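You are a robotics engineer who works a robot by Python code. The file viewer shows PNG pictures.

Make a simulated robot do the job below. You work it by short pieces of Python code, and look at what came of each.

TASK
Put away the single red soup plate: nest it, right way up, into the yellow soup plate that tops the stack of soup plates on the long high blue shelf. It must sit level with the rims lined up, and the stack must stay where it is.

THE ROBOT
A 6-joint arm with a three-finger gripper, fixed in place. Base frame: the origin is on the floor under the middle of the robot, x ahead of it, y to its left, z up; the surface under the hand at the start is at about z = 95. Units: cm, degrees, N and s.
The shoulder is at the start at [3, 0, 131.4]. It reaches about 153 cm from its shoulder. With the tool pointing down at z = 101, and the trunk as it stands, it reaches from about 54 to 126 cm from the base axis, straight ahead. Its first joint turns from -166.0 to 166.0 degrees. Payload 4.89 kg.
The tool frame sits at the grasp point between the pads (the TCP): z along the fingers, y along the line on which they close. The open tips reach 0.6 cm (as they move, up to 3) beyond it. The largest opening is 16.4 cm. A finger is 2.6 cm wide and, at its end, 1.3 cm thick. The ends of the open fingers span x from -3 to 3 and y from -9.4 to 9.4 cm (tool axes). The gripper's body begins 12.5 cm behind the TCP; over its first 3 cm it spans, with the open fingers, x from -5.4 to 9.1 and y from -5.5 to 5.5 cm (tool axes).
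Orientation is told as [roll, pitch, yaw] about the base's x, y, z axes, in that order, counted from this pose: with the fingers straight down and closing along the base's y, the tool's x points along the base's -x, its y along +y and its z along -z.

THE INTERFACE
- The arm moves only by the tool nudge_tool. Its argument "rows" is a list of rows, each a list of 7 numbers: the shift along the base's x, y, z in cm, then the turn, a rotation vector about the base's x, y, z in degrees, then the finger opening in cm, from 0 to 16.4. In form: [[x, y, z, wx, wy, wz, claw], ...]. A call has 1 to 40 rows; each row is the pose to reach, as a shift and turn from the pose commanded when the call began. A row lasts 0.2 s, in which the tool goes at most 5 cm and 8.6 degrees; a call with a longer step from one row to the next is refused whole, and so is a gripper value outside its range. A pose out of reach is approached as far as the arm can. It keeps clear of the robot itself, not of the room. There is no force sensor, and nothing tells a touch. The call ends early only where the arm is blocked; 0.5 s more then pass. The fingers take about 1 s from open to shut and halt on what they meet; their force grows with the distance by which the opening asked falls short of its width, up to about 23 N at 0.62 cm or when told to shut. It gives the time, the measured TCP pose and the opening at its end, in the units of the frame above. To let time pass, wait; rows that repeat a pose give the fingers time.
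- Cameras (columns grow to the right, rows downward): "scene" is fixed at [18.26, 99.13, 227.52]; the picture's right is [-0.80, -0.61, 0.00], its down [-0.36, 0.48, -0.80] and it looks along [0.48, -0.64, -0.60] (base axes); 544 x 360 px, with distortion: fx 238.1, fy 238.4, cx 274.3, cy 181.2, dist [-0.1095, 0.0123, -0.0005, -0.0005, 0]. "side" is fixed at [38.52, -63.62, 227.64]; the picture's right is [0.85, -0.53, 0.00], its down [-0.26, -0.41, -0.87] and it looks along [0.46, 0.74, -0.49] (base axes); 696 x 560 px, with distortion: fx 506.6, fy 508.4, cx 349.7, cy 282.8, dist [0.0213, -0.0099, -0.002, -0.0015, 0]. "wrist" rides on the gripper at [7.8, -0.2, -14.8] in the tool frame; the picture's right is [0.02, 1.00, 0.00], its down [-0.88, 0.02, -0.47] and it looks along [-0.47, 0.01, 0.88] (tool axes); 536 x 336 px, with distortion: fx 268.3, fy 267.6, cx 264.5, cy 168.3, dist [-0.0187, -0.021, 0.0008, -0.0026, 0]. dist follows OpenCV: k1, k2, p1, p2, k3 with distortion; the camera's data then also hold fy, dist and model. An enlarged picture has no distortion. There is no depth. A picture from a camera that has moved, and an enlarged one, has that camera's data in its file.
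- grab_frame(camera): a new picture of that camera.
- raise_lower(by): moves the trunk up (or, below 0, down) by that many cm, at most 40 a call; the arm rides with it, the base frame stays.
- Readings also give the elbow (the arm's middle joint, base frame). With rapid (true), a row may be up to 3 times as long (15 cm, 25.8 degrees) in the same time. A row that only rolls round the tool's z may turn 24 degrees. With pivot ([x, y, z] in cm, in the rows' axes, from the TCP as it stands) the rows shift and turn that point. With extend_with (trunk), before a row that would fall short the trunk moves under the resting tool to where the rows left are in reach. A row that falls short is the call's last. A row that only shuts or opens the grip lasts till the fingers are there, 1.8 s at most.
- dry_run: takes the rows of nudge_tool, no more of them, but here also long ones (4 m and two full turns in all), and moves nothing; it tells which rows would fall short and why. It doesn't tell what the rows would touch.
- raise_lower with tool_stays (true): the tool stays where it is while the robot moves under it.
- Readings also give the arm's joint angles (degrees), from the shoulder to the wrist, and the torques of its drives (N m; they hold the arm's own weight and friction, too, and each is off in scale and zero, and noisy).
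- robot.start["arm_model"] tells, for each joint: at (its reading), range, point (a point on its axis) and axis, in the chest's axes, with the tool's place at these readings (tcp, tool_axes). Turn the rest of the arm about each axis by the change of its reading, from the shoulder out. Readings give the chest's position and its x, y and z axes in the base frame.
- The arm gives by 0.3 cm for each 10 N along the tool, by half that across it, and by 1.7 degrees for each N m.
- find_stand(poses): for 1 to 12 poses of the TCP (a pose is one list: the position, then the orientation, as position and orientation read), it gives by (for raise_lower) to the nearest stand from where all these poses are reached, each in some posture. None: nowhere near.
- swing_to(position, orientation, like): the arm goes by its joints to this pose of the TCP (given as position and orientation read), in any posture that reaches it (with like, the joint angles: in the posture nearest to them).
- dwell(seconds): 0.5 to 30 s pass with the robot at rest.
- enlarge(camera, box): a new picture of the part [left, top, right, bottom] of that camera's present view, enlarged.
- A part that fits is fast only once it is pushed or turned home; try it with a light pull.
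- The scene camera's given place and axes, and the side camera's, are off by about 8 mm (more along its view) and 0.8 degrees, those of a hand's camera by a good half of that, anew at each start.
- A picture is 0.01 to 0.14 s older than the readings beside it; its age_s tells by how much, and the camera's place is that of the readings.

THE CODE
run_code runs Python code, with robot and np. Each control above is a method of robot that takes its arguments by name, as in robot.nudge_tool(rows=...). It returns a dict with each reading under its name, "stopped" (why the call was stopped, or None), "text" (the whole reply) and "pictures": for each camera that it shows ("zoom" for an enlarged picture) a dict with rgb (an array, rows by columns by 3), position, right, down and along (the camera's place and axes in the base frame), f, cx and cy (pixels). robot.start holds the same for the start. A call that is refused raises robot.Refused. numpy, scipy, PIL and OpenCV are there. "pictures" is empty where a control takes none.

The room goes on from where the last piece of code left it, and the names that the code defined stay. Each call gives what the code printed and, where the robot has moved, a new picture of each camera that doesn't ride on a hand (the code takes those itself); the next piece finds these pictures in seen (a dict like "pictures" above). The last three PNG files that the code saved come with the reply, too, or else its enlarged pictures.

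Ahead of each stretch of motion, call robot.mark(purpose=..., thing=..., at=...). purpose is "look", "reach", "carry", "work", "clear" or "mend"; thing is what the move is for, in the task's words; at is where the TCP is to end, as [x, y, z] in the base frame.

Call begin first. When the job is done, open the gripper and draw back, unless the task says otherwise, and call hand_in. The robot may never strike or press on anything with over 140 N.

Request:
begin()

```text
The code runs in /workdir/runs/start0.
clock: 0.0
position: [62.96, 3.07, 203.82]
orientation: [0.0, 0.1, 0.1]
grip_width: 16.37
joint angles: [-2.9, 22.2, 0.0, 30.4, 0.0, 90.0, 2.8]
joint torques: [1.02, -35.15, 0.34, -15.86, 0.18, -0.04, 0.01]
elbow: [25.44, 1.17, 186.46]
trunk travel left (down, up): [-36.1, 2.9]
chest position: [-0.02, -0.07, 131.34]
chest axes: [[1.0, 0.0004, 0.0], [-0.0004, 1.0, 0.0], [0.0, 0.0, 1.0]]
at 0 s; pictures: scene, side
```

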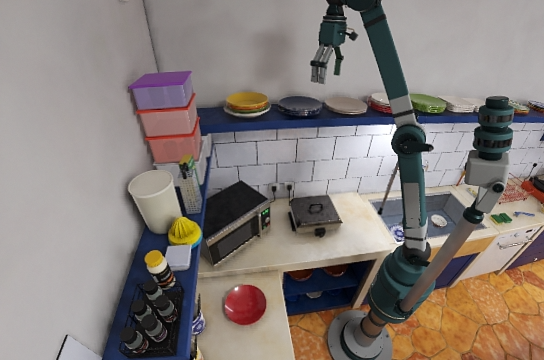

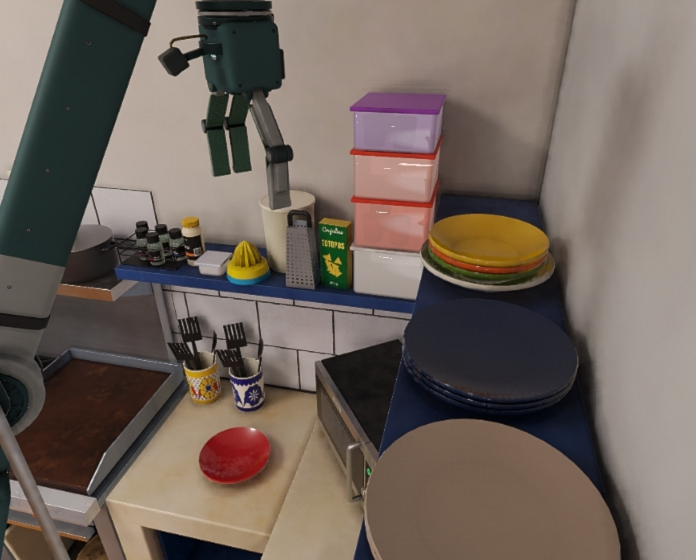

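```python
import numpy as np, cv2
from PIL import Image
print({k:(v if k!='pictures' else {c:{kk:vv for kk,vv in p.items() if kk!='rgb'} for c,p in v.items()}) for k,v in robot.start.items()})
w=robot.grab_frame(camera='wrist')
print(w['text'])
w0=w['pictures']['wrist']
Image.fromarray(w0['rgb']).resize((1072,672),Image.LANCZOS).save('w0.png')
z1=robot.enlarge(camera='side',box=[180,405,296,498])
z2=robot.enlarge(camera='side',box=[405,190,575,320])
for n,z in (('z1',z1),('z2',z2)):
    print(z['text']); Image.fromarray(z['pictures']['zoom']['rgb']).save(n+'.png')
```

```text
{'stopped': None, 'text': 'clock: 0.0\nposition: [62.96, 3.07, 203.82]\norientation: [0.0, 0.1, 0.1]\ngrip_width: 16.37\njoint angles: [-2.9, 22.2, 0.0, 30.4, 0.0, 90.0, 2.8]\njoint torques: [1.02, -35.15, 0.34, -15.86, 0.18, -0.04, 0.01]\nelbow: [25.44, 1.17, 186.46]\ntrunk travel left (down, up): [-36.1, 2.9]\nchest position: [-0.02, -0.07, 131.34]\nchest axes: [[1.0, 0.0004, 0.0], [-0.0004, 1.0, 0.0], [0.0, 0.0, 1.0]]', 'clock': 0.0, 'position': [62.96, 3.07, 203.82], 'orientation': [0.0, 0.1, 0.1], 'grip_width': 16.37, 'joint angles': [-2.9, 22.2, 0.0, 30.4, 0.0, 90.0, 2.8], 'joint torques': [1.02, -35.15, 0.34, -15.86, 0.18, -0.04, 0.01], 'elbow': [25.44, 1.17, 186.46], 'trunk travel left (down, up)': [-36.1, 2.9], 'chest position': [-0.02, -0.07, 131.34], 'chest axes': [[1.0, 0.0004, 0.0], [-0.0004, 1.0, 0.0], [0.0, 0.0, 1.0]], 'pictures': {'scene': {'position': array([ 18.26,  99.13, 227.52]), 'right': array([-0.7957, -0.6056,  0.    ]), 'down': array([-0.3645,  0.4789, -0.7986]), 'along': array([ 0.4837, -0.6355, -0.6018]), 'f': 238.1, 'cx': 274.3, 'cy': 181.2, 'fy': 238.4, 'dist': array([-0.1095,  0.0123, -0.0005, -0.0005,  0.    ]), 'model': 'radial', 'age_s': 0.035}, 'wrist': {'position':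 array([ 55.31,   2.95, 218.55]), 'right': array([-0.0229,  0.9997, -0.0011]), 'down': array([0.8807, 0.0207, 0.4731]), 'along': array([ 0.473 ,  0.0098, -0.8811]), 'f': 268.3, 'cx': 264.5, 'cy': 168.3, 'fy': 267.6, 'dist': array([-0.0187, -0.021 ,  0.0008, -0.0026,  0.    ]), 'model': 'radial', 'age_s': 0.046}, 'side': {'position': array([ 38.52, -63.62, 227.64]), 'right': array([ 0.8505, -0.526 ,  0.    ]), 'down': array([-0.2554, -0.413 , -0.8742]), 'along': array([ 0.4598,  0.7435, -0.4856]), 'f': 506.6, 'cx': 349.7, 'cy': 282.8, 'fy': 508.4, 'dist': array([ 0.0213, -0.0099, -0.002 , -0.0015,  0.    ]), 'model': 'radial', 'age_s': 0.043}}, 'arm_model': {'at': [-2.87, 22.18, 0.0, 30.38, 0.0, 90.0, 2.84], 'range': [[-164.0, 164.0], [-52.0, 84.0], [0.0, 0.0], [28.0, 167.0], [-164.0, 164.0], [-115.0, 115.0], [-172.0, 172.0]], 'point': [[3.0, 0.0, -17.8], [3.0, 0.0, 0.0], [9.71, 0.33, 16.47], [25.35, 1.12, 54.89], [52.99, 2.5, 102.1], [62.98, 3.0, 102.1], [62.98, 3.0, 95.6]], 'axis': [[0.0, 0.0, -1.0], [0.0, 0.0, 0.0], [0.0, 0.0, 0.0], [0.0, 0.0, 0.0], [0.9988, 0.05, 0.0], [-0.05, 0.9987, -0.0001], [0.0001, -0.0001, -1.0]], 'slides': [False, False, False, False, False, False, False], 'tcp': [62.98, 3.0, 72.4], 'tool_axes': [[-1.0, -0.0005, -0.0001], [-0.0005, 1.0, -0.0001], [0.0001, -0.0001, -1.0]]}}
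taken
6.02 times; it has an f, cx and cy of its own
4.10 times; it has an f, cx and cy of its own
at 0 s; pictures: w0.png, z1.png, z2.png
```

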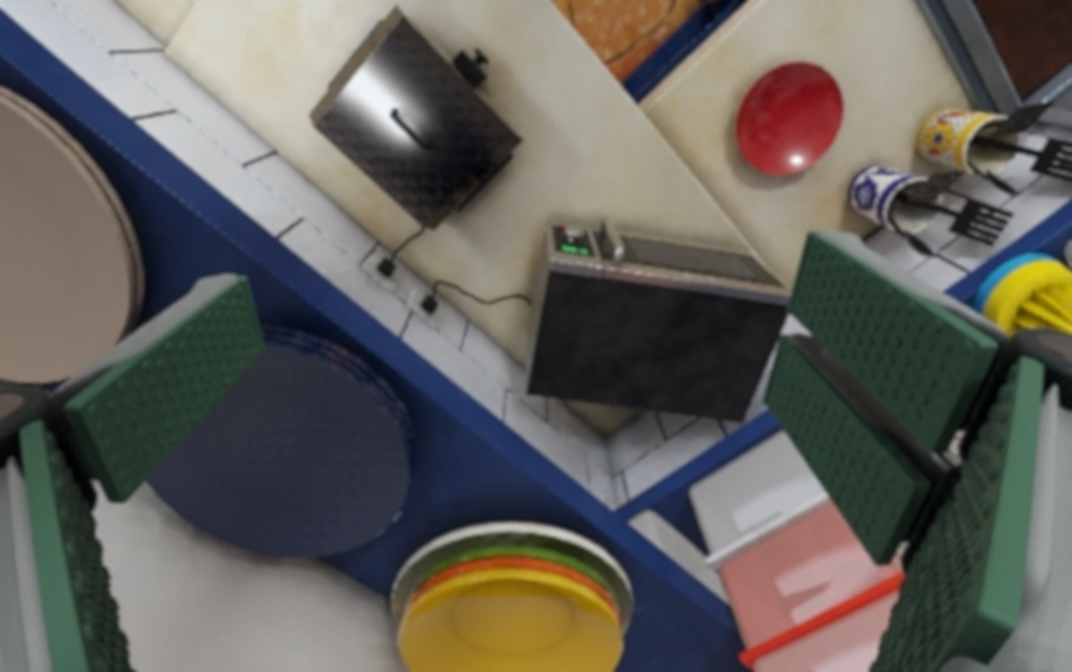

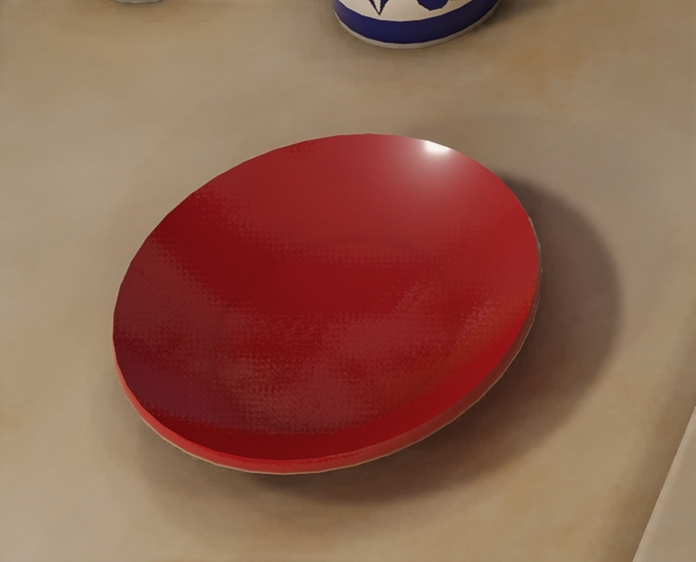

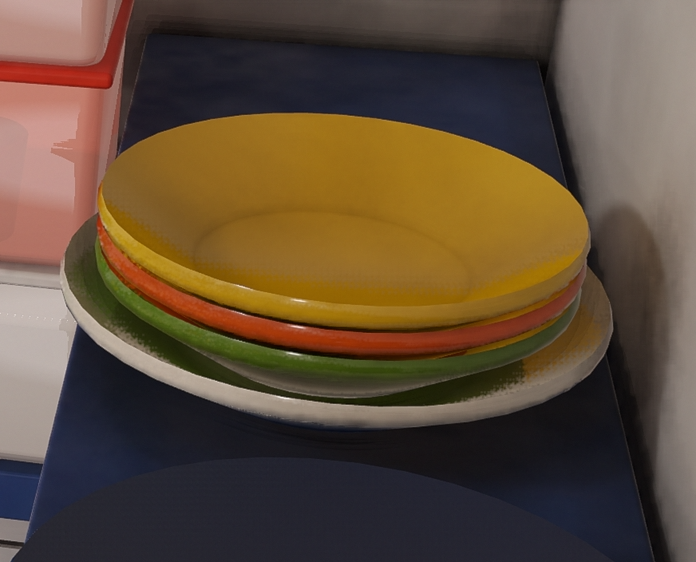

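```python
Z={'side_red':z1['pictures']['zoom'],'side_y':z2['pictures']['zoom']}
def enl(n,cam,box):
    z=robot.enlarge(camera=cam,box=box)['pictures']['zoom']; Z[n]=z
    Image.fromarray(z['rgb']).save(n+'.png'); print(n,z['rgb'].shape,{k:v for k,v in z.items() if k!='rgb'})
    return z
enl('scene_red','scene',[200,275,291,335])
enl('scene_y','scene',[202,75,293,135])
enl('wrist_red','wrist',[345,25,450,95])
print({k:v for k,v in Z['side_red'].items() if k!='rgb'})
```

```text
scene_red (358, 544, 3) {'position': array([ 18.26,  99.13, 227.52]), 'right': array([-0.7957, -0.6056,  0.    ]), 'down': array([-0.3645,  0.4789, -0.7986]), 'along': array([ 0.4837, -0.6355, -0.6018]), 'f': 1255.5, 'cx': 433.6, 'cy': -503.5, 'age_s': 0.035}
scene_y (358, 544, 3) {'position': array([ 18.26,  99.13, 227.52]), 'right': array([-0.7957, -0.6056,  0.    ]), 'down': array([-0.3645,  0.4789, -0.7986]), 'along': array([ 0.4837, -0.6355, -0.6018]), 'f': 1352.6, 'cx': 429.3, 'cy': 621.8, 'age_s': 0.035}
wrist_red (332, 536, 3) {'position': array([ 55.31,   2.95, 218.55]), 'right': array([-0.0229,  0.9997, -0.0011]), 'down': array([0.8807, 0.0207, 0.4731]), 'along': array([ 0.473 ,  0.0098, -0.8811]), 'f': 1186.5, 'cx': -337.5, 'cy': 658.6, 'age_s': 0.046}
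{'position': array([ 38.52, -63.62, 227.64]), 'right': array([ 0.8505, -0.526 ,  0.    ]), 'down': array([-0.2554, -0.413 , -0.8742]), 'along': array([ 0.4598,  0.7435, -0.4856]), 'f': 3050.2, 'cx': 1017.4, 'cy': -729.7, 'age_s': 0.043}
at 0 s; pictures: scene_red.png, scene_y.png, wrist_red.png
```

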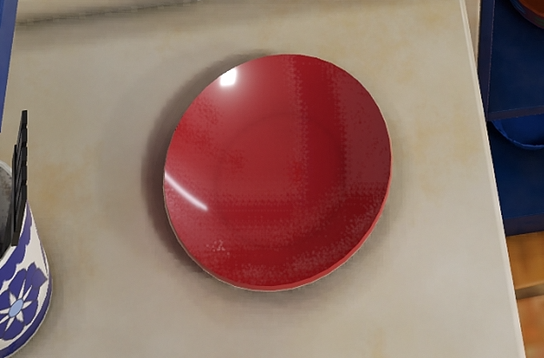

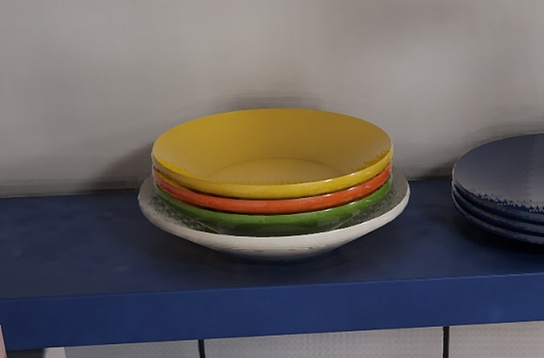

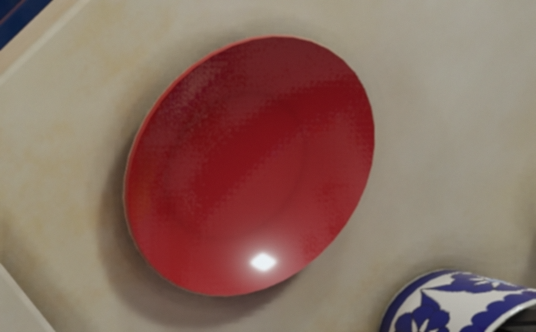

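```python
from scipy.optimize import least_squares
def Rm(c): return np.array([c['right'],c['down'],c['along']],float)
def Kd(c):
    K=np.array([[c['f'],0,c['cx']],[0,c.get('fy',c['f']),c['cy']],[0,0,1.]]); return K,np.array(c.get('dist',np.zeros(5)),float)
def proj(c,P):
    P=np.atleast_2d(P).astype(float); Q=(P-c['position'])@Rm(c).T
    K,d=Kd(c); return cv2.projectPoints(Q,np.zeros(3),np.zeros(3),K,d)[0][:,0]
def ray(c,uv):
    uv=np.atleast_2d(uv).astype(float); K,d=Kd(c)
    n=cv2.undistortPoints(uv[:,None],K,d)[:,0]
    r=np.c_[n,np.ones(len(n))]@Rm(c); return r/np.linalg.norm(r,axis=1)[:,None]
def onz(c,uv,z):
    r=ray(c,uv); return c['position']+r*((z-c['position'][2])/r[:,2])[:,None]
def tri(*obs):
    A=np.zeros((3,3));b=np.zeros(3)
    for c,uv in obs:
        r=ray(c,uv)[0];M=np.eye(3)-np.outer(r,r);A+=M;b+=M@c['position']
    p=np.linalg.solve(A,b)
    return p,[np.round(proj(c,p)[0]-uv,1) for c,uv in obs]
def contour(c,kind):
    im=c['rgb'].astype(float); hsv=cv2.cvtColor(c['rgb'],cv2.COLOR_RGB2HSV)
    if kind=='red': m=(im[...,0]>1.55*im[...,1]+5)&(im[...,0]>1.2*im[...,2])&((hsv[...,0]<8)|(hsv[...,0]>160))
    else: m=(hsv[...,0]>16)&(hsv[...,0]<30)&(hsv[...,1]>140)&(hsv[...,2]>60)
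    m=cv2.morphologyEx(m.astype(np.uint8),cv2.MORPH_OPEN,np.ones((3,3),np.uint8))
    cs,_=cv2.findContours(m,cv2.RETR_EXTERNAL,cv2.CHAIN_APPROX_NONE)
    k=max(cs,key=cv2.contourArea); h=cv2.convexHull(k)
    k=k[:,0].astype(float)
    d=np.array([cv2.pointPolygonTest(h,(float(a),float(b)),True) for a,b in k])
    return k[d<1.5]
def silres(c,pts,cx,cy,z,R,h):
    t=np.linspace(0,2*np.pi,180,endpoint=False)
    P=np.r_[np.c_[cx+R*np.cos(t),cy+R*np.sin(t),z+0*t],np.c_[cx+R*np.cos(t),cy+R*np.sin(t),z-h+0*t]]
    uv=proj(c,P)
    from scipy.spatial import ConvexHull
    E=ConvexHull(uv).equations
    return (pts@E[:,:2].T+E[:,2]).max(1)+0.5
C={n:contour(Z[n],'red' if 'red' in n else 'y') for n in Z}
for names,x0 in ((['side_red','scene_red','wrist_red'],[62,57,99,10,0.8]),(['side_y','scene_y'],[110,2,172,10,0.8])):
    def f(x): return np.concatenate([silres(Z[n],C[n][::4],*x)/Z[n]['f']*1000 for n in names])
    s=least_squares(f,x0,loss='soft_l1'); print(names,s.x.round(2),np.std(s.fun))
    for n in names:
        for R in (10,10.5,11):
            s2=least_squares(lambda x:silres(Z[n],C[n][::4],x[0],x[1],x[2],R,x[3]),np.r_[s.x[:3],0.8],loss='soft_l1'); print('  ',n,R,s2.x.round(2),np.std(s2.fun).round(2))
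```

```text
['side_red', 'scene_red', 'wrist_red'] [68.3  59.62 95.53 11.65  0.62] 6.165718797086452
   side_red 10 [ 65.1   42.01 114.38   0.8 ] 0.76
   side_red 10.5 [ 66.43  47.29 108.71   0.84] 0.76
   side_red 11 [ 67.76  52.57 103.05   0.88] 0.76
   scene_red 10 [ 61.65  64.95 113.34   0.92] 0.47
   scene_red 10.5 [ 63.82  63.24 107.63   0.97] 0.47
   scene_red 11 [ 65.99  61.53 101.92   1.01] 0.47
   wrist_red 10 [ 65.19  51.66 112.73   0.59] 0.41
   wrist_red 10.5 [ 65.69  54.1  107.44   0.62] 0.41
   wrist_red 11 [ 66.18  56.54 102.15   0.65] 0.41
['side_y', 'scene_y'] [113.11   3.04 185.54  11.83   1.31] 3.4648869659774153
   side_y 10 [101.93  -7.02 191.94   1.18] 1.17
   side_y 10.5 [105.1   -4.19 190.15   1.24] 1.17
   side_y 11 [108.27  -1.36 188.37   1.3 ] 1.17
   scene_y 10 [ 99.84  14.17 190.6    1.23] 0.63
   scene_y 10.5 [103.92   9.92 188.75   1.29] 0.63
   scene_y 11 [108.     5.67 186.9    1.36] 0.63
at 0 s; pictures: none, as the robot has not moved
```

```python
enl('side_grip','side',[120,0,380,215])
enl('scene_grip','scene',[260,0,400,95])
enl('scene_cnt','scene',[170,165,400,360])
```

```text
side_grip (562, 696, 3) {'position': array([ 38.52, -63.62, 227.64]), 'right': array([ 0.8505, -0.526 ,  0.    ]), 'down': array([-0.2554, -0.413 , -0.8742]), 'along': array([ 0.4598,  0.7435, -0.4856]), 'f': 1340.2, 'cx': 609.6, 'cy': 738.8, 'age_s': 0.043}
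scene_grip (358, 544, 3) {'position': array([ 18.26,  99.13, 227.52]), 'right': array([-0.7957, -0.6056,  0.    ]), 'down': array([-0.3645,  0.4789, -0.7986]), 'along': array([ 0.4837, -0.6355, -0.6018]), 'f': 747.6, 'cx': 75.9, 'cy': 632.3, 'age_s': 0.035}
scene_cnt (358, 544, 3) {'position': array([ 18.26,  99.13, 227.52]), 'right': array([-0.7957, -0.6056,  0.    ]), 'down': array([-0.3645,  0.4789, -0.7986]), 'along': array([ 0.4837, -0.6355, -0.6018]), 'f': 395.5, 'cx': 250.5, 'cy': 27.7, 'age_s': 0.035}
at 0 s; pictures: side_grip.png, scene_grip.png, scene_cnt.png
```

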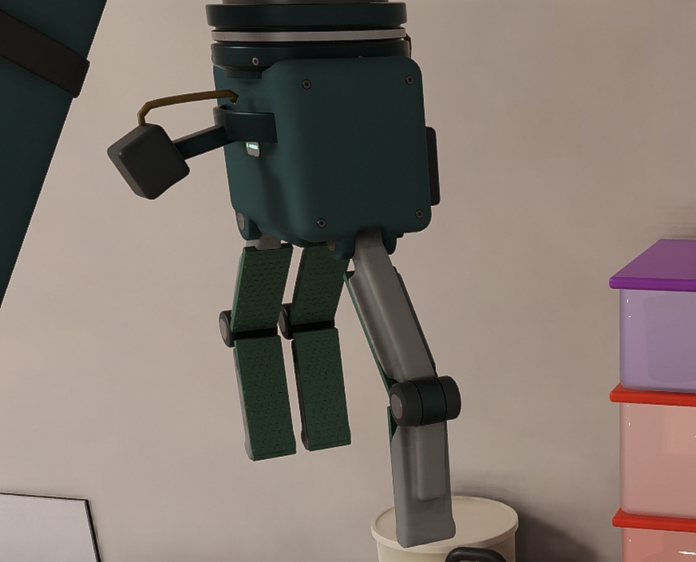

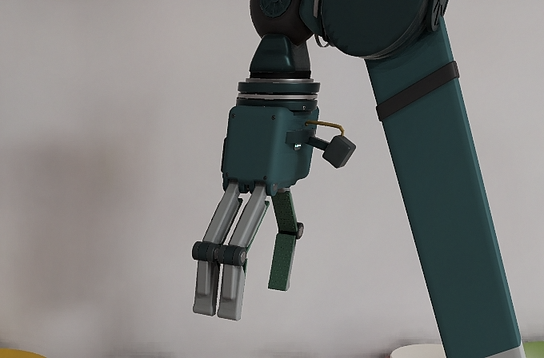

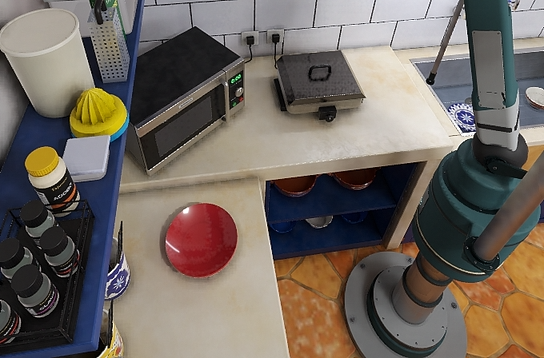

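```python
enl('side_mw','side',[290,320,460,520])
enl('scene_mw','scene',[190,170,350,275])
enl('wrist_mw','wrist',[240,90,410,225])
```

```text
side_mw (562, 696, 3) {'position': array([ 38.52, -63.62, 227.64]), 'right': array([ 0.8505, -0.526 ,  0.    ]), 'down': array([-0.2554, -0.413 , -0.8742]), 'along': array([ 0.4598,  0.7435, -0.4856]), 'f': 1430.6, 'cx': 276.3, 'cy': -104.8, 'age_s': 0.043}
scene_mw (358, 544, 3) {'position': array([ 18.26,  99.13, 227.52]), 'right': array([-0.7957, -0.6056,  0.    ]), 'down': array([-0.3645,  0.4789, -0.7986]), 'along': array([ 0.4837, -0.6355, -0.6018]), 'f': 785.0, 'cx': 286.6, 'cy': 38.3, 'age_s': 0.035}
wrist_mw (332, 536, 3) {'position': array([ 55.31,   2.95, 218.55]), 'right': array([-0.0229,  0.9997, -0.0011]), 'down': array([0.8807, 0.0207, 0.4731]), 'along': array([ 0.473 ,  0.0098, -0.8811]), 'f': 649.4, 'cx': 118.6, 'cy': 192.8, 'age_s': 0.046}
at 0 s; pictures: side_mw.png, scene_mw.png, wrist_mw.png
```

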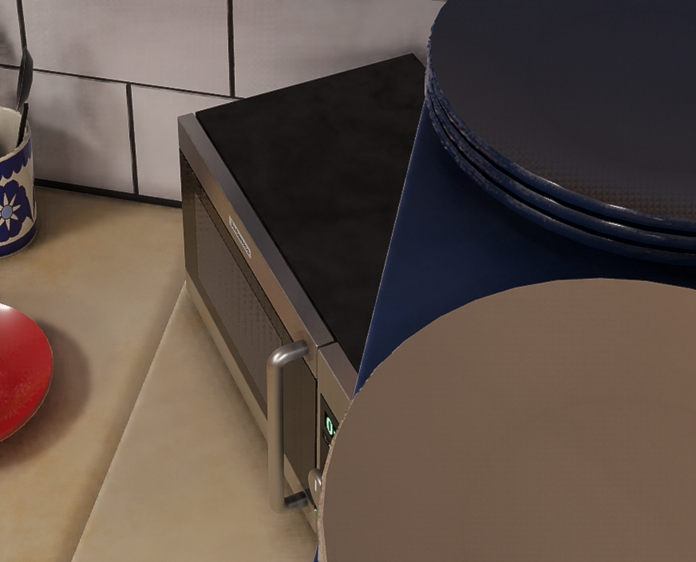

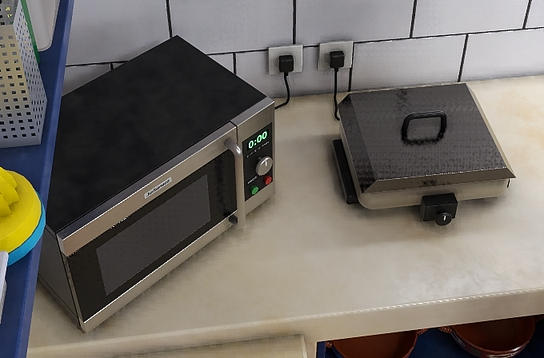

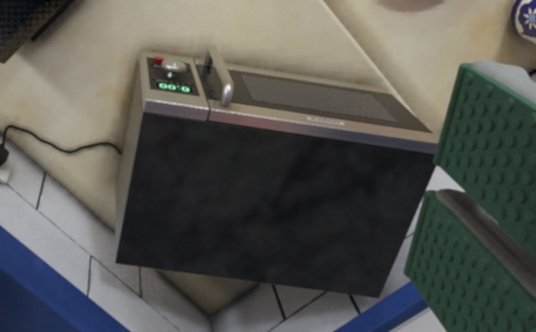

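```python
enl('side_box','side',[320,80,580,320])
enl('scene_box','scene',[110,55,290,175])
enl('wrist_y','wrist',[180,240,335,336])
```

```text
side_box (562, 696, 3) {'position': array([ 38.52, -63.62, 227.64]), 'right': array([ 0.8505, -0.526 ,  0.    ]), 'down': array([-0.2554, -0.413 , -0.8742]), 'along': array([ 0.4598,  0.7435, -0.4856]), 'f': 1195.7, 'cx': 111.6, 'cy': 474.1, 'age_s': 0.043}
scene_box (358, 544, 3) {'position': array([ 18.26,  99.13, 227.52]), 'right': array([-0.7957, -0.6056,  0.    ]), 'down': array([-0.3645,  0.4789, -0.7986]), 'along': array([ 0.4837, -0.6355, -0.6018]), 'f': 647.5, 'cx': 494.4, 'cy': 375.3, 'age_s': 0.035}
wrist_y (332, 536, 3) {'position': array([ 55.31,   2.95, 218.55]), 'right': array([-0.0229,  0.9997, -0.0011]), 'down': array([0.8807, 0.0207, 0.4731]), 'along': array([ 0.473 ,  0.0098, -0.8811]), 'f': 903.8, 'cx': 290.2, 'cy': -242.6, 'age_s': 0.046}
at 0 s; pictures: side_box.png, scene_box.png, wrist_y.png
```

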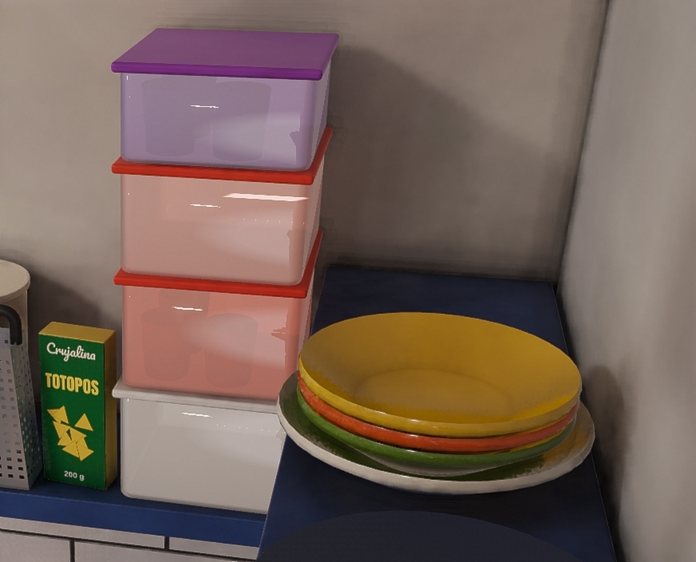

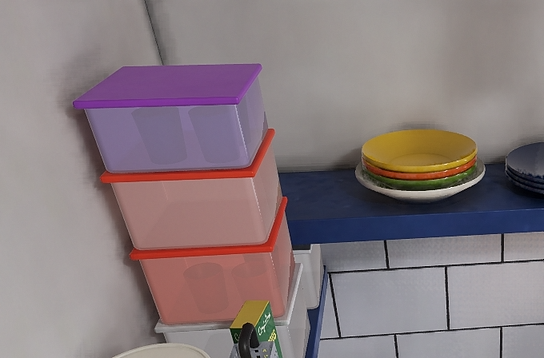

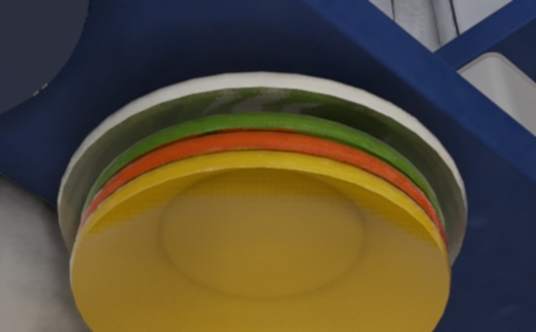

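```python
from scipy.spatial.transform import Rotation as Rot
F={'logo':{'side_mw':(240,237),'scene_mw':(159,187),'wrist_mw':(325,121)},
'mwBL':{'side_mw':(413,53),'wrist_mw':(380,297)},
'mwBR':{'scene_mw':(177,36),'wrist_mw':(116,263)},
'mwgap':{'side_mw':(332,342),'scene_mw':(231,121),'wrist_mw':(208,121)},
'mwred':{'scene_mw':(268,180),'wrist_mw':(158,61)},
'mwFL':{'side_mw':(195,113),'scene_mw':(55,233)},
'p1':{'side_box':(112,66),'scene_box':(237,99)},
'p2':{'side_box':(321,70),'scene_box':(261,64)},
'p3':{'side_box':(339,35),'scene_box':(124,66)},
'p4':{'side_box':(157,29),'scene_box':(74,102)},
'r1':{'side_box':(112,166),'scene_box':(252,172)},
'r2':{'side_box':(313,175),'scene_box':(274,130)},
'r3':{'side_box':(114,278),'scene_box':(272,248)},
'r4':{'side_box':(305,289),'scene_box':(287,198)},
}
for k,o in F.items():
    print(k,tri(*[(Z[n],uv) for n,uv in o.items()]))
C['wrist_y']=contour(Z['wrist_y'],'y'); C['wrist_y']=C['wrist_y'][C['wrist_y'][:,1]<326]
def corr(c,d):
    # d: shift(3) and rotvec deg(3) in camera axes
    R=Rm(c); R2=Rot.from_rotvec(np.radians(d[3:])).as_matrix().T@R
    o=dict(c); o['position']=c['position']+d[:3]@R; o['right'],o['down'],o['along']=R2; return o
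cams=['scene','side','wrist']; keys=list(F)
sig={'scene':np.array([.5,.5,.8,.5,.5,.5]),'side':np.array([.5,.5,.8,.5,.5,.5]),'wrist':np.array([.3,.3,.45,.28,.28,.28])}
def unpack(x): return {c:x[6*i:6*i+6] for i,c in enumerate(cams)},x[18:21],x[21:24],x[24],x[25],x[26],x[27:].reshape(-1,3)
def f(x):
    D,pr,py,R,h1,h2,P=unpack(x); r=[D[c]/sig[c] for c in cams]
    cc={n:corr(Z[n],D[n.split('_')[0]]) for n in Z}
    for n in C:
        p,h=(pr,h1) if 'red' in n else (py,h2)
        r.append(silres(cc[n],C[n][::12],*p,R,h)/Z[n]['f']*1000/1.5)
    for k,p in zip(keys,P):
        for n,uv in F[k].items(): r.append((proj(cc[n],p)[0]-uv)/1.5)
    return np.concatenate(r)
x0=np.r_[np.zeros(18),68,59.5,95.5,113,3,185.5,11.7,1,1,np.concatenate([tri(*[(Z[n],uv) for n,uv in F[k].items()])[0] for k in keys])]
s=least_squares(f,x0,loss='soft_l1'); D,pr,py,R,h1,h2,P=unpack(s.x)
print(D,pr,py,R,h1,h2,np.std(s.fun)); print(dict(zip(keys,P.round(1).tolist())))
cov=np.linalg.inv(s.jac.T@s.jac); print(np.sqrt(np.diag(cov))[:27].round(2))
```

```text
logo (array([ 94.64107298,  36.49619284, 121.887029  ]), [array([-10.2,   5.2]), array([-0.2, -0.3]), array([-2.2,  6.9])])
mwBL (array([129.04537592,  52.48883237, 122.76473754]), [array([-9.4,  7. ]), array([-1.4,  7.8])])
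mwBR (array([120.44960008,   3.9781892 , 124.1424026 ]), [array([1.6, 1.1]), array([0.5, 2.3])])
mwgap (array([ 93.90569989,  17.43184665, 124.12362495]), [array([-8.7,  4.2]), array([-0.2, -0. ]), array([-1.8,  5.4])])
mwred (array([ 89.91770784,  10.82876326, 104.39922584]), [array([1.7, 0.7]), array([0.6, 2.2])])
mwFL (array([100.40999147,  55.20593475, 123.79556483]), [array([-3.1,  3.8]), array([-2.4, -2.4])])
p1 (array([105.37215873,  44.61501219, 204.24126484]), [array([-1.1,  5. ]), array([-1.5, -3.8])])
p2 (array([120.18722775,  29.46702284, 204.66619448]), [array([-1.6,  6.4]), array([-1.4, -4. ])])
p3 (array([135.72851324,  44.53310459, 204.77018487]), [array([-1. ,  4.6]), array([-1.4, -3.3])])
p4 (array([120.91185284,  59.66586989, 204.56665499]), [array([-1. ,  5.1]), array([-2.1, -4.5])])
r1 (array([105.46689213,  44.85894655, 193.91500851]), [array([-1.5,  4.8]), array([-1.7, -3.5])])
r2 (array([120.24090271,  29.54844421, 194.12402147]), [array([-2.3,  7.3]), array([-1.8, -4.4])])
r3 (array([105.41159662,  44.49313177, 181.43073243]), [array([-2.2,  5.1]), array([-2. , -3.5])])
r4 (array([120.41804983,  29.62461489, 181.70127448]), [array([-2.8,  6.9]), array([-2.1, -4. ])])
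{'scene': array([ 0.28809514, -0.20257918, -0.28032906, -0.1488284 ,  0.13459983,
       -0.31744523]), 'side': array([ 0.11117274,  0.46923102,  0.10418903, -0.29366643, -0.49151506,
        0.28759146]), 'wrist': array([ 0.13406902,  0.07242578, -0.01327256, -0.12849385, -0.37356654,
        0.1870687 ])} [67.51316476 59.27290902 95.13125387] [111.07116425   2.01351609 185.1078837 ] 11.607822098604696 0.9363762820094619 1.1748995308163286 0.37327061916496906
{'logo': [94.1, 36.2, 121.5], 'mwBL': [127.9, 51.6, 123.0], 'mwBR': [120.9, 3.2, 123.4], 'mwgap': [93.2, 17.1, 123.7], 'mwred': [90.0, 10.2, 103.6], 'mwFL': [99.1, 55.0, 123.4], 'p1': [104.7, 44.7, 203.6], 'p2': [119.5, 29.6, 204.0], 'p3': [135.0, 44.7, 203.9], 'p4': [120.1, 59.8, 203.9], 'r1': [104.7, 44.9, 193.3], 'r2': [119.5, 29.6, 193.6], 'r3': [104.6, 44.5, 180.9], 'r4': [119.6, 29.6, 181.2]}
[0.51 0.43 0.63 0.17 0.24 0.2  0.42 0.42 0.56 0.17 0.25 0.21 0.3  0.27
 0.37 0.19 0.2  0.24 0.54 0.54 1.   0.56 0.42 0.49 0.09 0.14 0.07]
at 0 s; pictures: none, as the robot has not moved
```

```python
cc={n:corr(Z[n],D[n.split('_')[0]]) for n in Z}
S0={n:corr(robot.start['pictures'][n],D[n]) for n in cams}
# inner floor circle of the yellow plate, rim edges
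def circfit(obs,x0,fix=None):
    def f(x):
        r=[]
        for n,uv in obs.items():
            Pp=onz(cc[n],uv,x[2]); r.append(np.hypot(Pp[:,0]-x[0],Pp[:,1]-x[1])-x[3])
        if fix is not None: r.append(3*(x[:2]-fix))
        return np.concatenate(r)
    s=least_squares(f,x0); return s.x.round(2),np.std(s.fun).round(2)
print('floor',circfit({'side_y':[(196,250),(230,221),(300,210),(380,218),(440,243),(470,280)],'wrist_y':[(161,232),(185,275),(262,299),(335,277),(364,235),(340,190),(185,190)],'scene_y':[(230,167),(275,157),(320,165)]},[111,2,182,6],py[:2]))
print('yellow top inner edge',circfit({'side_y':[(103,195),(130,233),(200,273),(300,298),(400,305),(500,295),(570,265),(590,235),(560,185),(450,132),(310,113),(180,130)],'scene_y':[(152,152),(190,175),(270,184),(350,173),(391,146),(350,117),(270,108),(190,120)],'wrist_y':[(90,225),(150,187),(260,168),(370,190),(430,232)]},[111,2,185,11.6]))
print('white',circfit({'side_y':[(64,270),(100,325),(200,378),(360,405),(500,393),(590,350),(612,310)],'scene_y':[(139,195),(180,225),(275,238),(370,222),(409,188)]},[111,2,181,14]))
# shelf edge
for z in (174,175,176,177,178):
    a=onz(cc['scene_y'],[(0,300),(540,273)],z); b=onz(cc['side_y'],[(75,330),(28,535)],z); w_=onz(cc['wrist_y'],[(305,0),(455,128)],z)
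    n=np.array([-1,1,0])/2**.5
    print(z,(a@n).round(1),(b@n).round(1),(w_@n).round(1),'back',(onz(cc['side_y'],[(545,62),(650,560)],z)@n).round(1),(onz(cc['scene_y'],[(10,198),(430,179)],z)@n).round(1))
print('stack n',py@n)
# counters
for z in (90,91,92,93,94,95):
    print(z,'low front edge',onz(cc['scene_red'],[(462,0),(522,355)],z).round(1).tolist(),onz(cc['wrist_red'],[(0,75),(80,0)],z).round(1).tolist())
print('upper counter edge',onz(S0['side'],[(318,420),(265,555)],95).round(1),onz(S0['scene'],[(200,276),(280,267)],95).round(1))
print('side shelf',tri((S0['side'],(247,277)),(S0['scene'],(186,240))))
print('blue cup',tri((S0['side'],(247,385)),(S0['wrist'],(445,98))))
print('blue cup base',onz(S0['side'],[(249,402)],91),'yellow cup base',onz(S0['side'],[(205,395)],91))
for z in (150,153,156,159):
    m=np.array([1,1,0])/2**.5
    print(z,(onz(S0['side'],[(118,268),(410,303)],z)@m).round(1),(onz(S0['scene'],[(186,358),(208,180)],z)@m).round(1))
print(pr@m)
```

```text
floor (array([111.06,   2.01, 181.53,   6.67]), np.float64(0.19))
yellow top inner edge (array([111.06,   1.9 , 185.14,  11.55]), np.float64(0.15))
white (array([110.98,   2.06, 180.93,  13.28]), np.float64(0.15))
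174 [-68.8 -69. ] [-64.3 -64.4] [-65.7 -66.4] back [-92.7 -92.2] [-96.8 -97.4]
175 [-66.4 -66.6] [-64.4 -64.6] [-65.1 -65.7] back [-92.3 -91.9] [-93.9 -94.6]
176 [-64.1 -64.3] [-64.6 -64.7] [-64.4 -65.1] back [-92.  -91.5] [-91.  -91.7]
177 [-61.7 -61.9] [-64.7 -64.9] [-63.8 -64.4] back [-91.6 -91.1] [-88.2 -88.8]
178 [-59.4 -59.6] [-64.9 -65. ] [-63.2 -63.7] back [-91.2 -90.7] [-85.3 -85.9]
stack n -77.1154025542532
90 low front edge [[64.9, 30.7, 90.0], [38.6, 56.8, 90.0]] [[59.7, 35.3, 90.0], [53.2, 41.9, 90.0]]
91 low front edge [[64.6, 31.2, 91.0], [38.4, 57.1, 91.0]] [[59.7, 35.0, 91.0], [53.2, 41.6, 91.0]]
92 low front edge [[64.2, 31.6, 92.0], [38.3, 57.4, 92.0]] [[59.6, 34.8, 92.0], [53.2, 41.3, 92.0]]
93 low front edge [[63.9, 32.1, 93.0], [38.1, 57.7, 93.0]] [[59.6, 34.5, 93.0], [53.3, 41.0, 93.0]]
94 low front edge [[63.6, 32.6, 94.0], [38.0, 58.0, 94.0]] [[59.6, 34.3, 94.0], [53.3, 40.7, 94.0]]
95 low front edge [[63.2, 33.1, 95.0], [37.8, 58.3, 95.0]] [[59.5, 34.0, 95.0], [53.3, 40.4, 95.0]]
upper counter edge [[98.2 57.8 95. ]
 [62.  20.9 95. ]] [[101.3  64.1  95. ]
 [ 66.4  28.4  95. ]]
side shelf (array([ 83.22175935,  71.99620307, 151.32024643]), [array([ 0.1, -0.1]), array([0.1, 0.1])])
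blue cup (array([82.02888412, 83.87672889, 99.64418382]), [array([ 0.1, -0. ]), array([ 0. , -0.1])])
blue cup base [[81.91838097 84.13221587 91.        ]] yellow cup base [[68.70332382 97.11079689 91.        ]]
150 [108.2 107.7] [104.6 104.5]
153 [103.3 102.8] [103.8 103.7]
156 [98.4 97.9] [102.9 102.8]
159 [93.5 93.1] [102.1 102. ]
89.6512925295173
at 0 s; pictures: none, as the robot has not moved
```

```python
def Rtool(ori): return Rot.from_euler('xyz',ori,degrees=True).as_matrix()@np.diag([-1.,1,-1])
def ori_of(R): return Rot.from_matrix(R@np.diag([-1.,1,-1])).as_euler('xyz',degrees=True)
p0=np.array(robot.start['position']);R0=Rtool(robot.start['orientation'])
def ontool_y(c,uv,y,p,R):
    o=(c['position']-p)@R; r=ray(c,uv)@R
    return o+r*((y-o[1])/r[:,1])[:,None]
print('thumb pad',ontool_y(w0,np.array([(246,277),(263,342),(65,403),(118,500)])/2-.25,-8.2,p0,R0).round(2))
print('finger pad',ontool_y(w0,np.array([(810,233),(788,308),(1000,345),(948,455),(782,338),(765,400),(930,480),(885,562)])/2-.25,8.2,p0,R0).round(2))
c=cc['side_grip']
print('side: fingers',ontool_y(c,[(253,460),(296,455),(307,450),(351,444),(237,338),(276,335),(296,332),(333,329)],8.2,p0,R0).round(2))
print('side: thumb back',ontool_y(c,[(403,547),(455,540),(420,499),(445,496)],-9.4,p0,R0).round(2))
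def Rg(az,pitch):
    a=np.array([np.cos(np.radians(az)),np.sin(np.radians(az)),0]);u=np.array([0,0,1.]);p=np.radians(pitch)
    z=a*np.cos(p)-u*np.sin(p); y=a*np.sin(p)+u*np.cos(p); return np.c_[np.cross(y,z),y,z]
for az in (41,55,70):
    R=Rg(az,36); a=np.array([np.cos(np.radians(az)),np.sin(np.radians(az)),0])
    g=pr-11.6*a+[0,0,-0.5]
    print(az,g.round(1),ori_of(R).round(1),robot.find_stand(poses=[list(g)+list(ori_of(R)),list(g-12*R[:,2])+list(ori_of(R))])['text'])
    Rp=Rg(0,44); gp=py+[-11.6,0,4]
    print('  both',robot.find_stand(poses=[list(g)+list(ori_of(R)),list(gp)+list(ori_of(Rp)),list(gp+[0,0,8])+list(ori_of(Rp))])['text'])
enl('side_thumb','side',[240,130,320,215])
enl('side_y2','side',[440,230,556,300])
enl('scene_grip2','scene',[285,35,360,90])
```

```text
thumb pad [[ 1.7  -8.2  -0.28]
 [-0.49 -8.2  -0.21]
 [ 2.08 -8.2  -7.11]
 [-0.4  -8.2  -6.97]]
finger pad [[ 3.17  8.2   0.42]
 [ 0.69  8.2   0.53]
 [ 3.45  8.2  -6.82]
 [ 1.    8.2  -6.84]
 [-0.32  8.2   0.4 ]
 [-2.75  8.2   0.38]
 [ 0.25  8.2  -6.73]
 [-2.31  8.2  -6.65]]
side: fingers [[ 2.86  8.2   0.34]
 [ 0.29  8.2   0.48]
 [-0.41  8.2   0.29]
 [-3.15  8.2   0.39]
 [ 2.79  8.2  -6.57]
 [ 0.57  8.2  -6.46]
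 [-0.6   8.2  -6.48]
 [-2.79  8.2  -6.38]]
side: thumb back [[ 1.26 -9.4   0.26]
 [-1.51 -9.4   0.47]
 [ 0.18 -9.4  -1.96]
 [-1.14 -9.4  -1.86]]
41 [58.8 51.7 94.6] [ 54.   0. -49.] by: -20.0
  both by: None
55 [60.9 49.8 94.6] [ 54.   0. -35.] by: -20.0
  both by: None
70 [63.5 48.4 94.6] [ 54.   0. -20.] by: -20.0
  both by: None
side_thumb (562, 696, 3) {'position': array([ 38.52, -63.62, 227.64]), 'right': array([ 0.8505, -0.526 ,  0.    ]), 'down': array([-0.2554, -0.413 , -0.8742]), 'along': array([ 0.4598,  0.7435, -0.4856]), 'f': 3375.2, 'cx': 810.4, 'cy': 1010.3, 'age_s': 0.043}
side_y2 (562, 696, 3) {'position': array([ 38.52, -63.62, 227.64]), 'right': array([ 0.8505, -0.526 ,  0.    ]), 'down': array([-0.2554, -0.413 , -0.8742]), 'along': array([ 0.4598,  0.7435, -0.4856]), 'f': 3046.0, 'cx': -542.8, 'cy': 386.8, 'age_s': 0.043}
scene_grip2 (358, 544, 3) {'position': array([ 18.26,  99.13, 227.52]), 'right': array([-0.7957, -0.6056,  0.    ]), 'down': array([-0.3645,  0.4789, -0.7986]), 'along': array([ 0.4837, -0.6355, -0.6018]), 'f': 1368.3, 'cx': -20.9, 'cy': 890.2, 'age_s': 0.035}
at 0 s; pictures: scene, side, side_thumb.png, side_y2.png, scene_grip2.png
```

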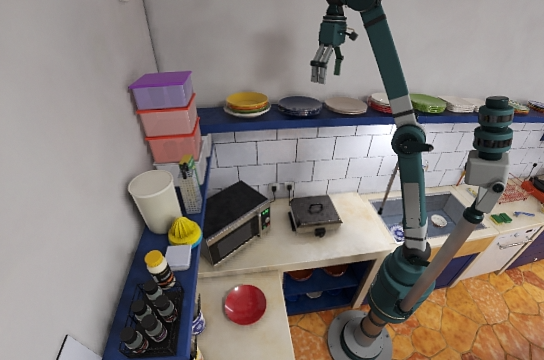

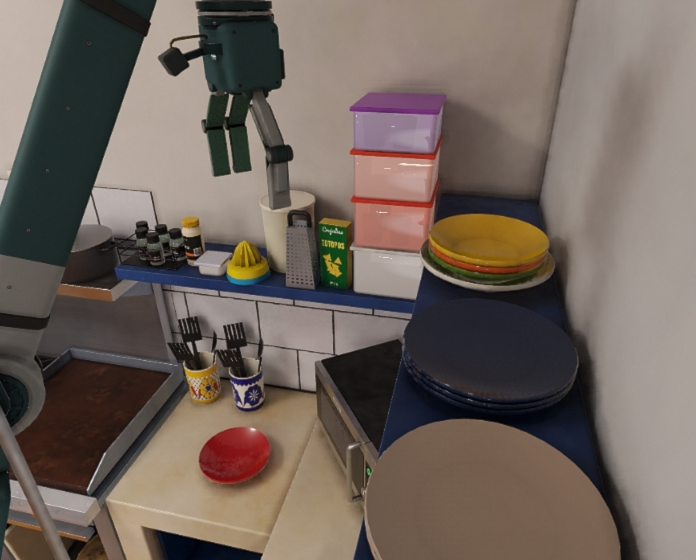

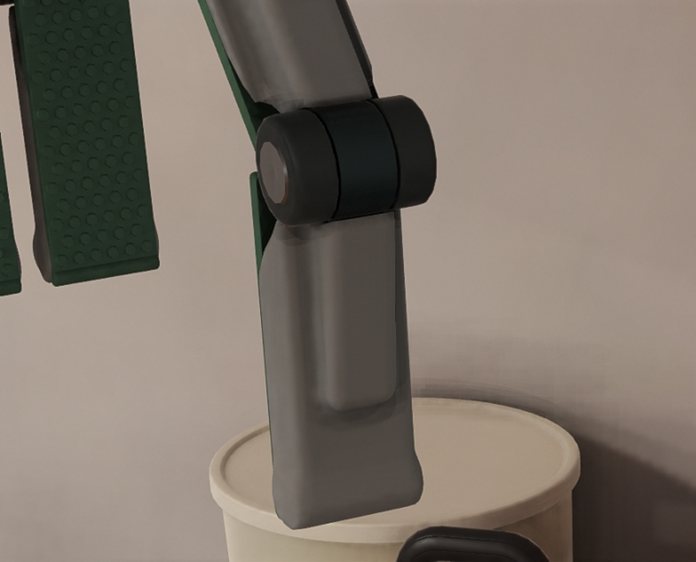

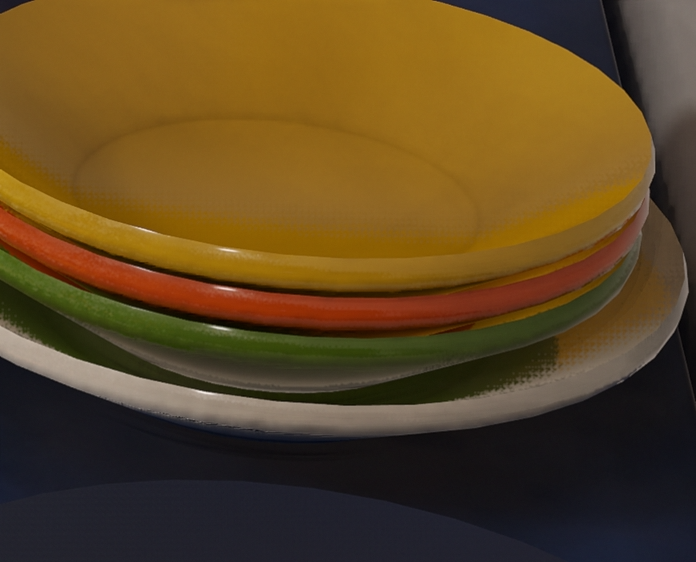

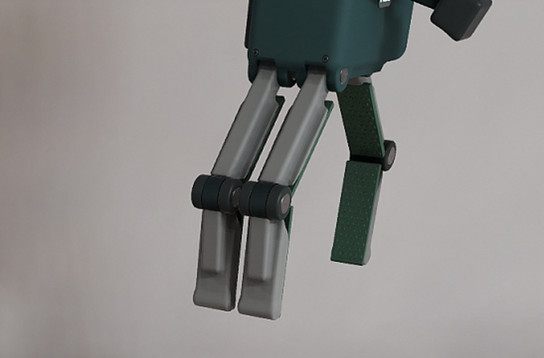

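```python
from scipy.spatial import ConvexHull
cc={n:corr(Z[n],D[n.split('_')[0]]) for n in Z}
c=cc['side_y2']
def zonr(c,uv,ctr,r):
    d=ray(c,uv)[0];o=c['position'];a=d[:2]@d[:2];b=2*d[:2]@(o[:2]-ctr[:2]);k=(o[:2]-ctr[:2])@(o[:2]-ctr[:2])-r*r
    t=(-b-np.sqrt(b*b-4*a*k))/(2*a);return (o+t*d)[2]
print([round(zonr(c,(330,v),py,11.6),2) for v in (258,289,296,325,335,362)])
pts=np.array([(75,322),(110,343),(150,364),(220,384),(300,392),(380,385),(450,370),(520,350)],float)
t=np.linspace(0,2*np.pi,180,endpoint=False)
def ring(ctr,r,z): return np.c_[ctr[0]+r*np.cos(t),ctr[1]+r*np.sin(t),z+0*t]
for rf in (6,6.5,7,7.5,8,8.5):
    def f(x):
        uv=proj(c,np.r_[ring(py,11.6,181.35),ring(py,rf,x[0])]);E=ConvexHull(uv).equations
        return (pts@E[:,:2].T+E[:,2]).max(1)
    s=least_squares(f,[178.]);print(rf,s.x,182.3-s.x,np.degrees(np.arctan2(181.35-s.x,11.6-rf)),s.fun.round(1))
for z in (np.r_[py+[-11.6,0,4]],py+[-11.6,0,12],py+[-25,3,14]):
    print(robot.find_stand(poses=[list(z)+list(ori_of(Rg(0,40)))])['text'])
im=Z['side_y2']['rgb'][230:450,60:560]; Image.fromarray(im).resize((1500,660),Image.BICUBIC).save('a.png')
```

```text
[np.float64(185.07), np.float64(184.02), np.float64(183.78), np.float64(182.78), np.float64(182.44), np.float64(181.49)]
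6 [177.2113579] [5.0886421] [36.46600311] [-0.3  0.5 -0.2 -2.1 -1.9  1.9  5.5  4.4]
6.5 [177.53314255] [4.76685745] [36.81130735] [-1.  -0.6 -0.3 -0.9 -0.9  0.8  4.9  4.4]
7 [177.85430175] [4.44569825] [37.23245148] [-1.8 -1.8 -0.1  0.4  0.2  0.1  4.2  4.4]
7.5 [178.17181871] [4.12818129] [37.78163195] [-2.9 -3.   0.3  1.6  1.2 -0.4  3.2  4.4]
8 [178.48728352] [3.81271648] [38.49168589] [-4.4 -3.7  0.7  2.7  2.2 -0.7  1.9  4.3]
8.5 [178.81043305] [3.48956695] [39.32485348] [-6.1 -4.   1.4  4.1  3.5 -0.5  0.2  4.1]
by: 0.0
by: 0.0
by: 0.0
at 0 s; pictures: scene, side, a.png
```

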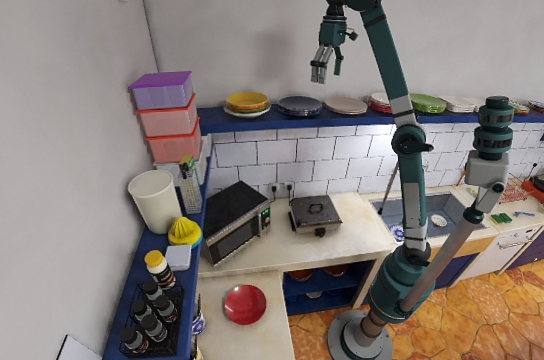

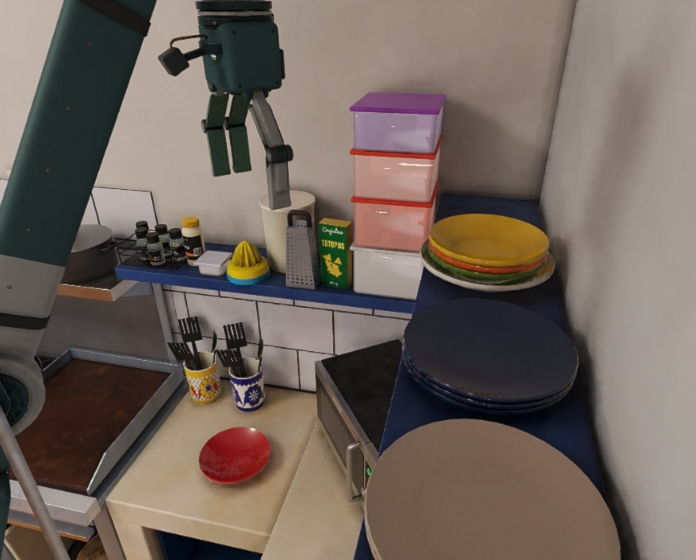

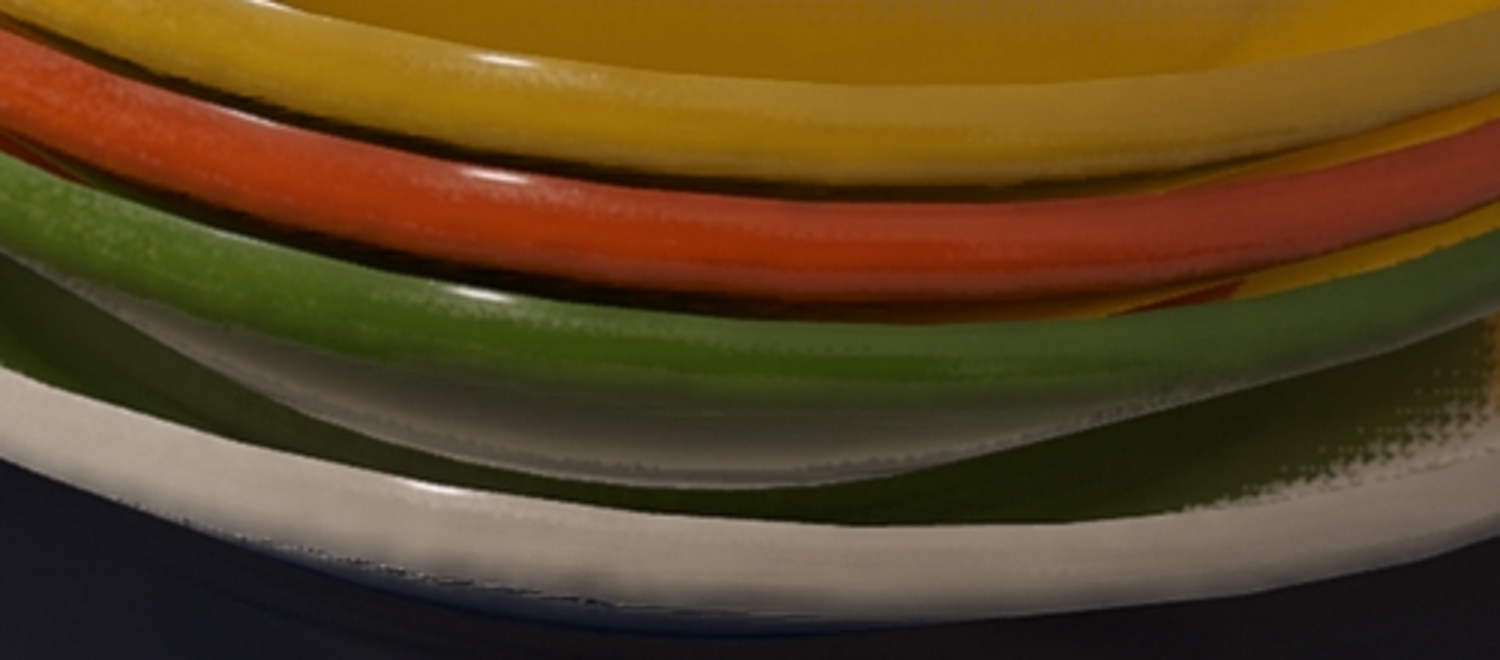

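```python
W=[dict(c=w0,p=p0,R=R0)]
def state(r): return np.array(r['position']),Rtool(r['orientation'])
def wshot(r,name=None):
    c=robot.grab_frame(camera='wrist')['pictures']['wrist'];p,R=state(r);W.append(dict(c=c,p=p,R=R,g=r['grip_width']))
    if name: Image.fromarray(c['rgb']).resize((1072,672),Image.BICUBIC).save(name+'.png')
    return c
def rows_from(pc,Rc,poses):
    return [list(map(float,np.r_[p-pc,np.degrees(Rot.from_matrix(R@Rc.T).as_rotvec()),g])) for p,R,g in poses]
def steps(rows):
    a=np.r_[np.zeros((1,7)),np.array(rows)];r=Rot.from_rotvec(np.radians(a[:,3:6]))
    return np.linalg.norm(np.diff(a[:,:3],axis=0),axis=1).max(),np.degrees((r[1:]*r[:-1].inv()).magnitude()).max()
def ease(n,k=0.2):
    u=(np.arange(n)+.5)/n; v=np.minimum(1,np.minimum(u,1-u)/k); v=np.sin(v*np.pi/2); return np.cumsum(v)/v.sum()
def Rz(d): return Rot.from_euler('z',d,degrees=True).as_matrix()
AZ=41.3; a_=np.array([np.cos(np.radians(AZ)),np.sin(np.radians(AZ)),0]); Rgr=Rg(AZ,36)
gr=pr-11.6*a_+[0,0,-0.6]; pre=gr-10*Rgr[:,2]
print(gr,pre,robot.find_stand(poses=[list(pre)+list(ori_of(Rgr)),list(gr)+list(ori_of(Rgr))])['text'])
robot.mark(purpose='reach',thing='red soup plate',at=[float(v) for v in gr.round(1)])
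r=robot.raise_lower(by=-23);print(r['text'])
wshot(r,'w1')
pc,Rc=state(r)
def approach(pc,Rc,n=26):
    P=[];r0=np.hypot(*pc[:2]);a0=np.degrees(np.arctan2(pc[1],pc[0]));r1=np.hypot(*pre[:2]);a1=np.degrees(np.arctan2(pre[1],pre[0]))
    for s in ease(n):
        so=np.sin(min(1,s/0.9)*np.pi/2)*0.5+0.5*min(1,s/0.9)
        rr=r0+(r1-r0)*so+5*np.sin(np.pi*s); aa=np.radians(a0+(a1-a0)*so)
        p=np.array([rr*np.cos(aa),rr*np.sin(aa),pc[2]+(pre[2]-pc[2])*s])
        R=Rg(AZ*so,90-54*so)@Rz(-90*(1-so))
        P.append((p,R,16.4+(2.2-16.4)*min(1,s/0.8)))
    return P
print((Rg(0,90)@Rz(-90)).round(2))
P=approach(pc,Rc);rows=rows_from(pc,Rc,P);print(steps(rows))
print(robot.dry_run(rows=rows)['text'])
```

```text
[58.79850081 51.61688967 94.53125387] [ 52.7206463   46.27736401 100.40910639] by: -20.0
clock: 4.0
position: [63.05, 3.04, 180.91]
orientation: [0.0, 0.1, 0.2]
grip_width: 16.37
joint angles: [-2.9, 21.7, 0.0, 31.0, 0.0, 90.0, 2.8]
joint torques: [1.36, -34.87, 0.41, -15.97, 0.29, -0.15, -0.08]
elbow: [24.9, 1.16, 163.58]
trunk travel left (down, up): [-13.3, 25.7]
chest position: [-0.02, 0.01, 108.61]
chest axes: [[1.0, 0.0, 0.0], [0.0, 1.0, 0.0], [0.0, 0.0, 1.0]]
[[-1.  0.  0.]
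 [ 0.  1.  0.]
 [-0.  0. -1.]]
(np.float64(4.712406995279404), np.float64(4.62657875647098))
every row is in reach
at 4 s; pictures: scene, side, w1.png
```

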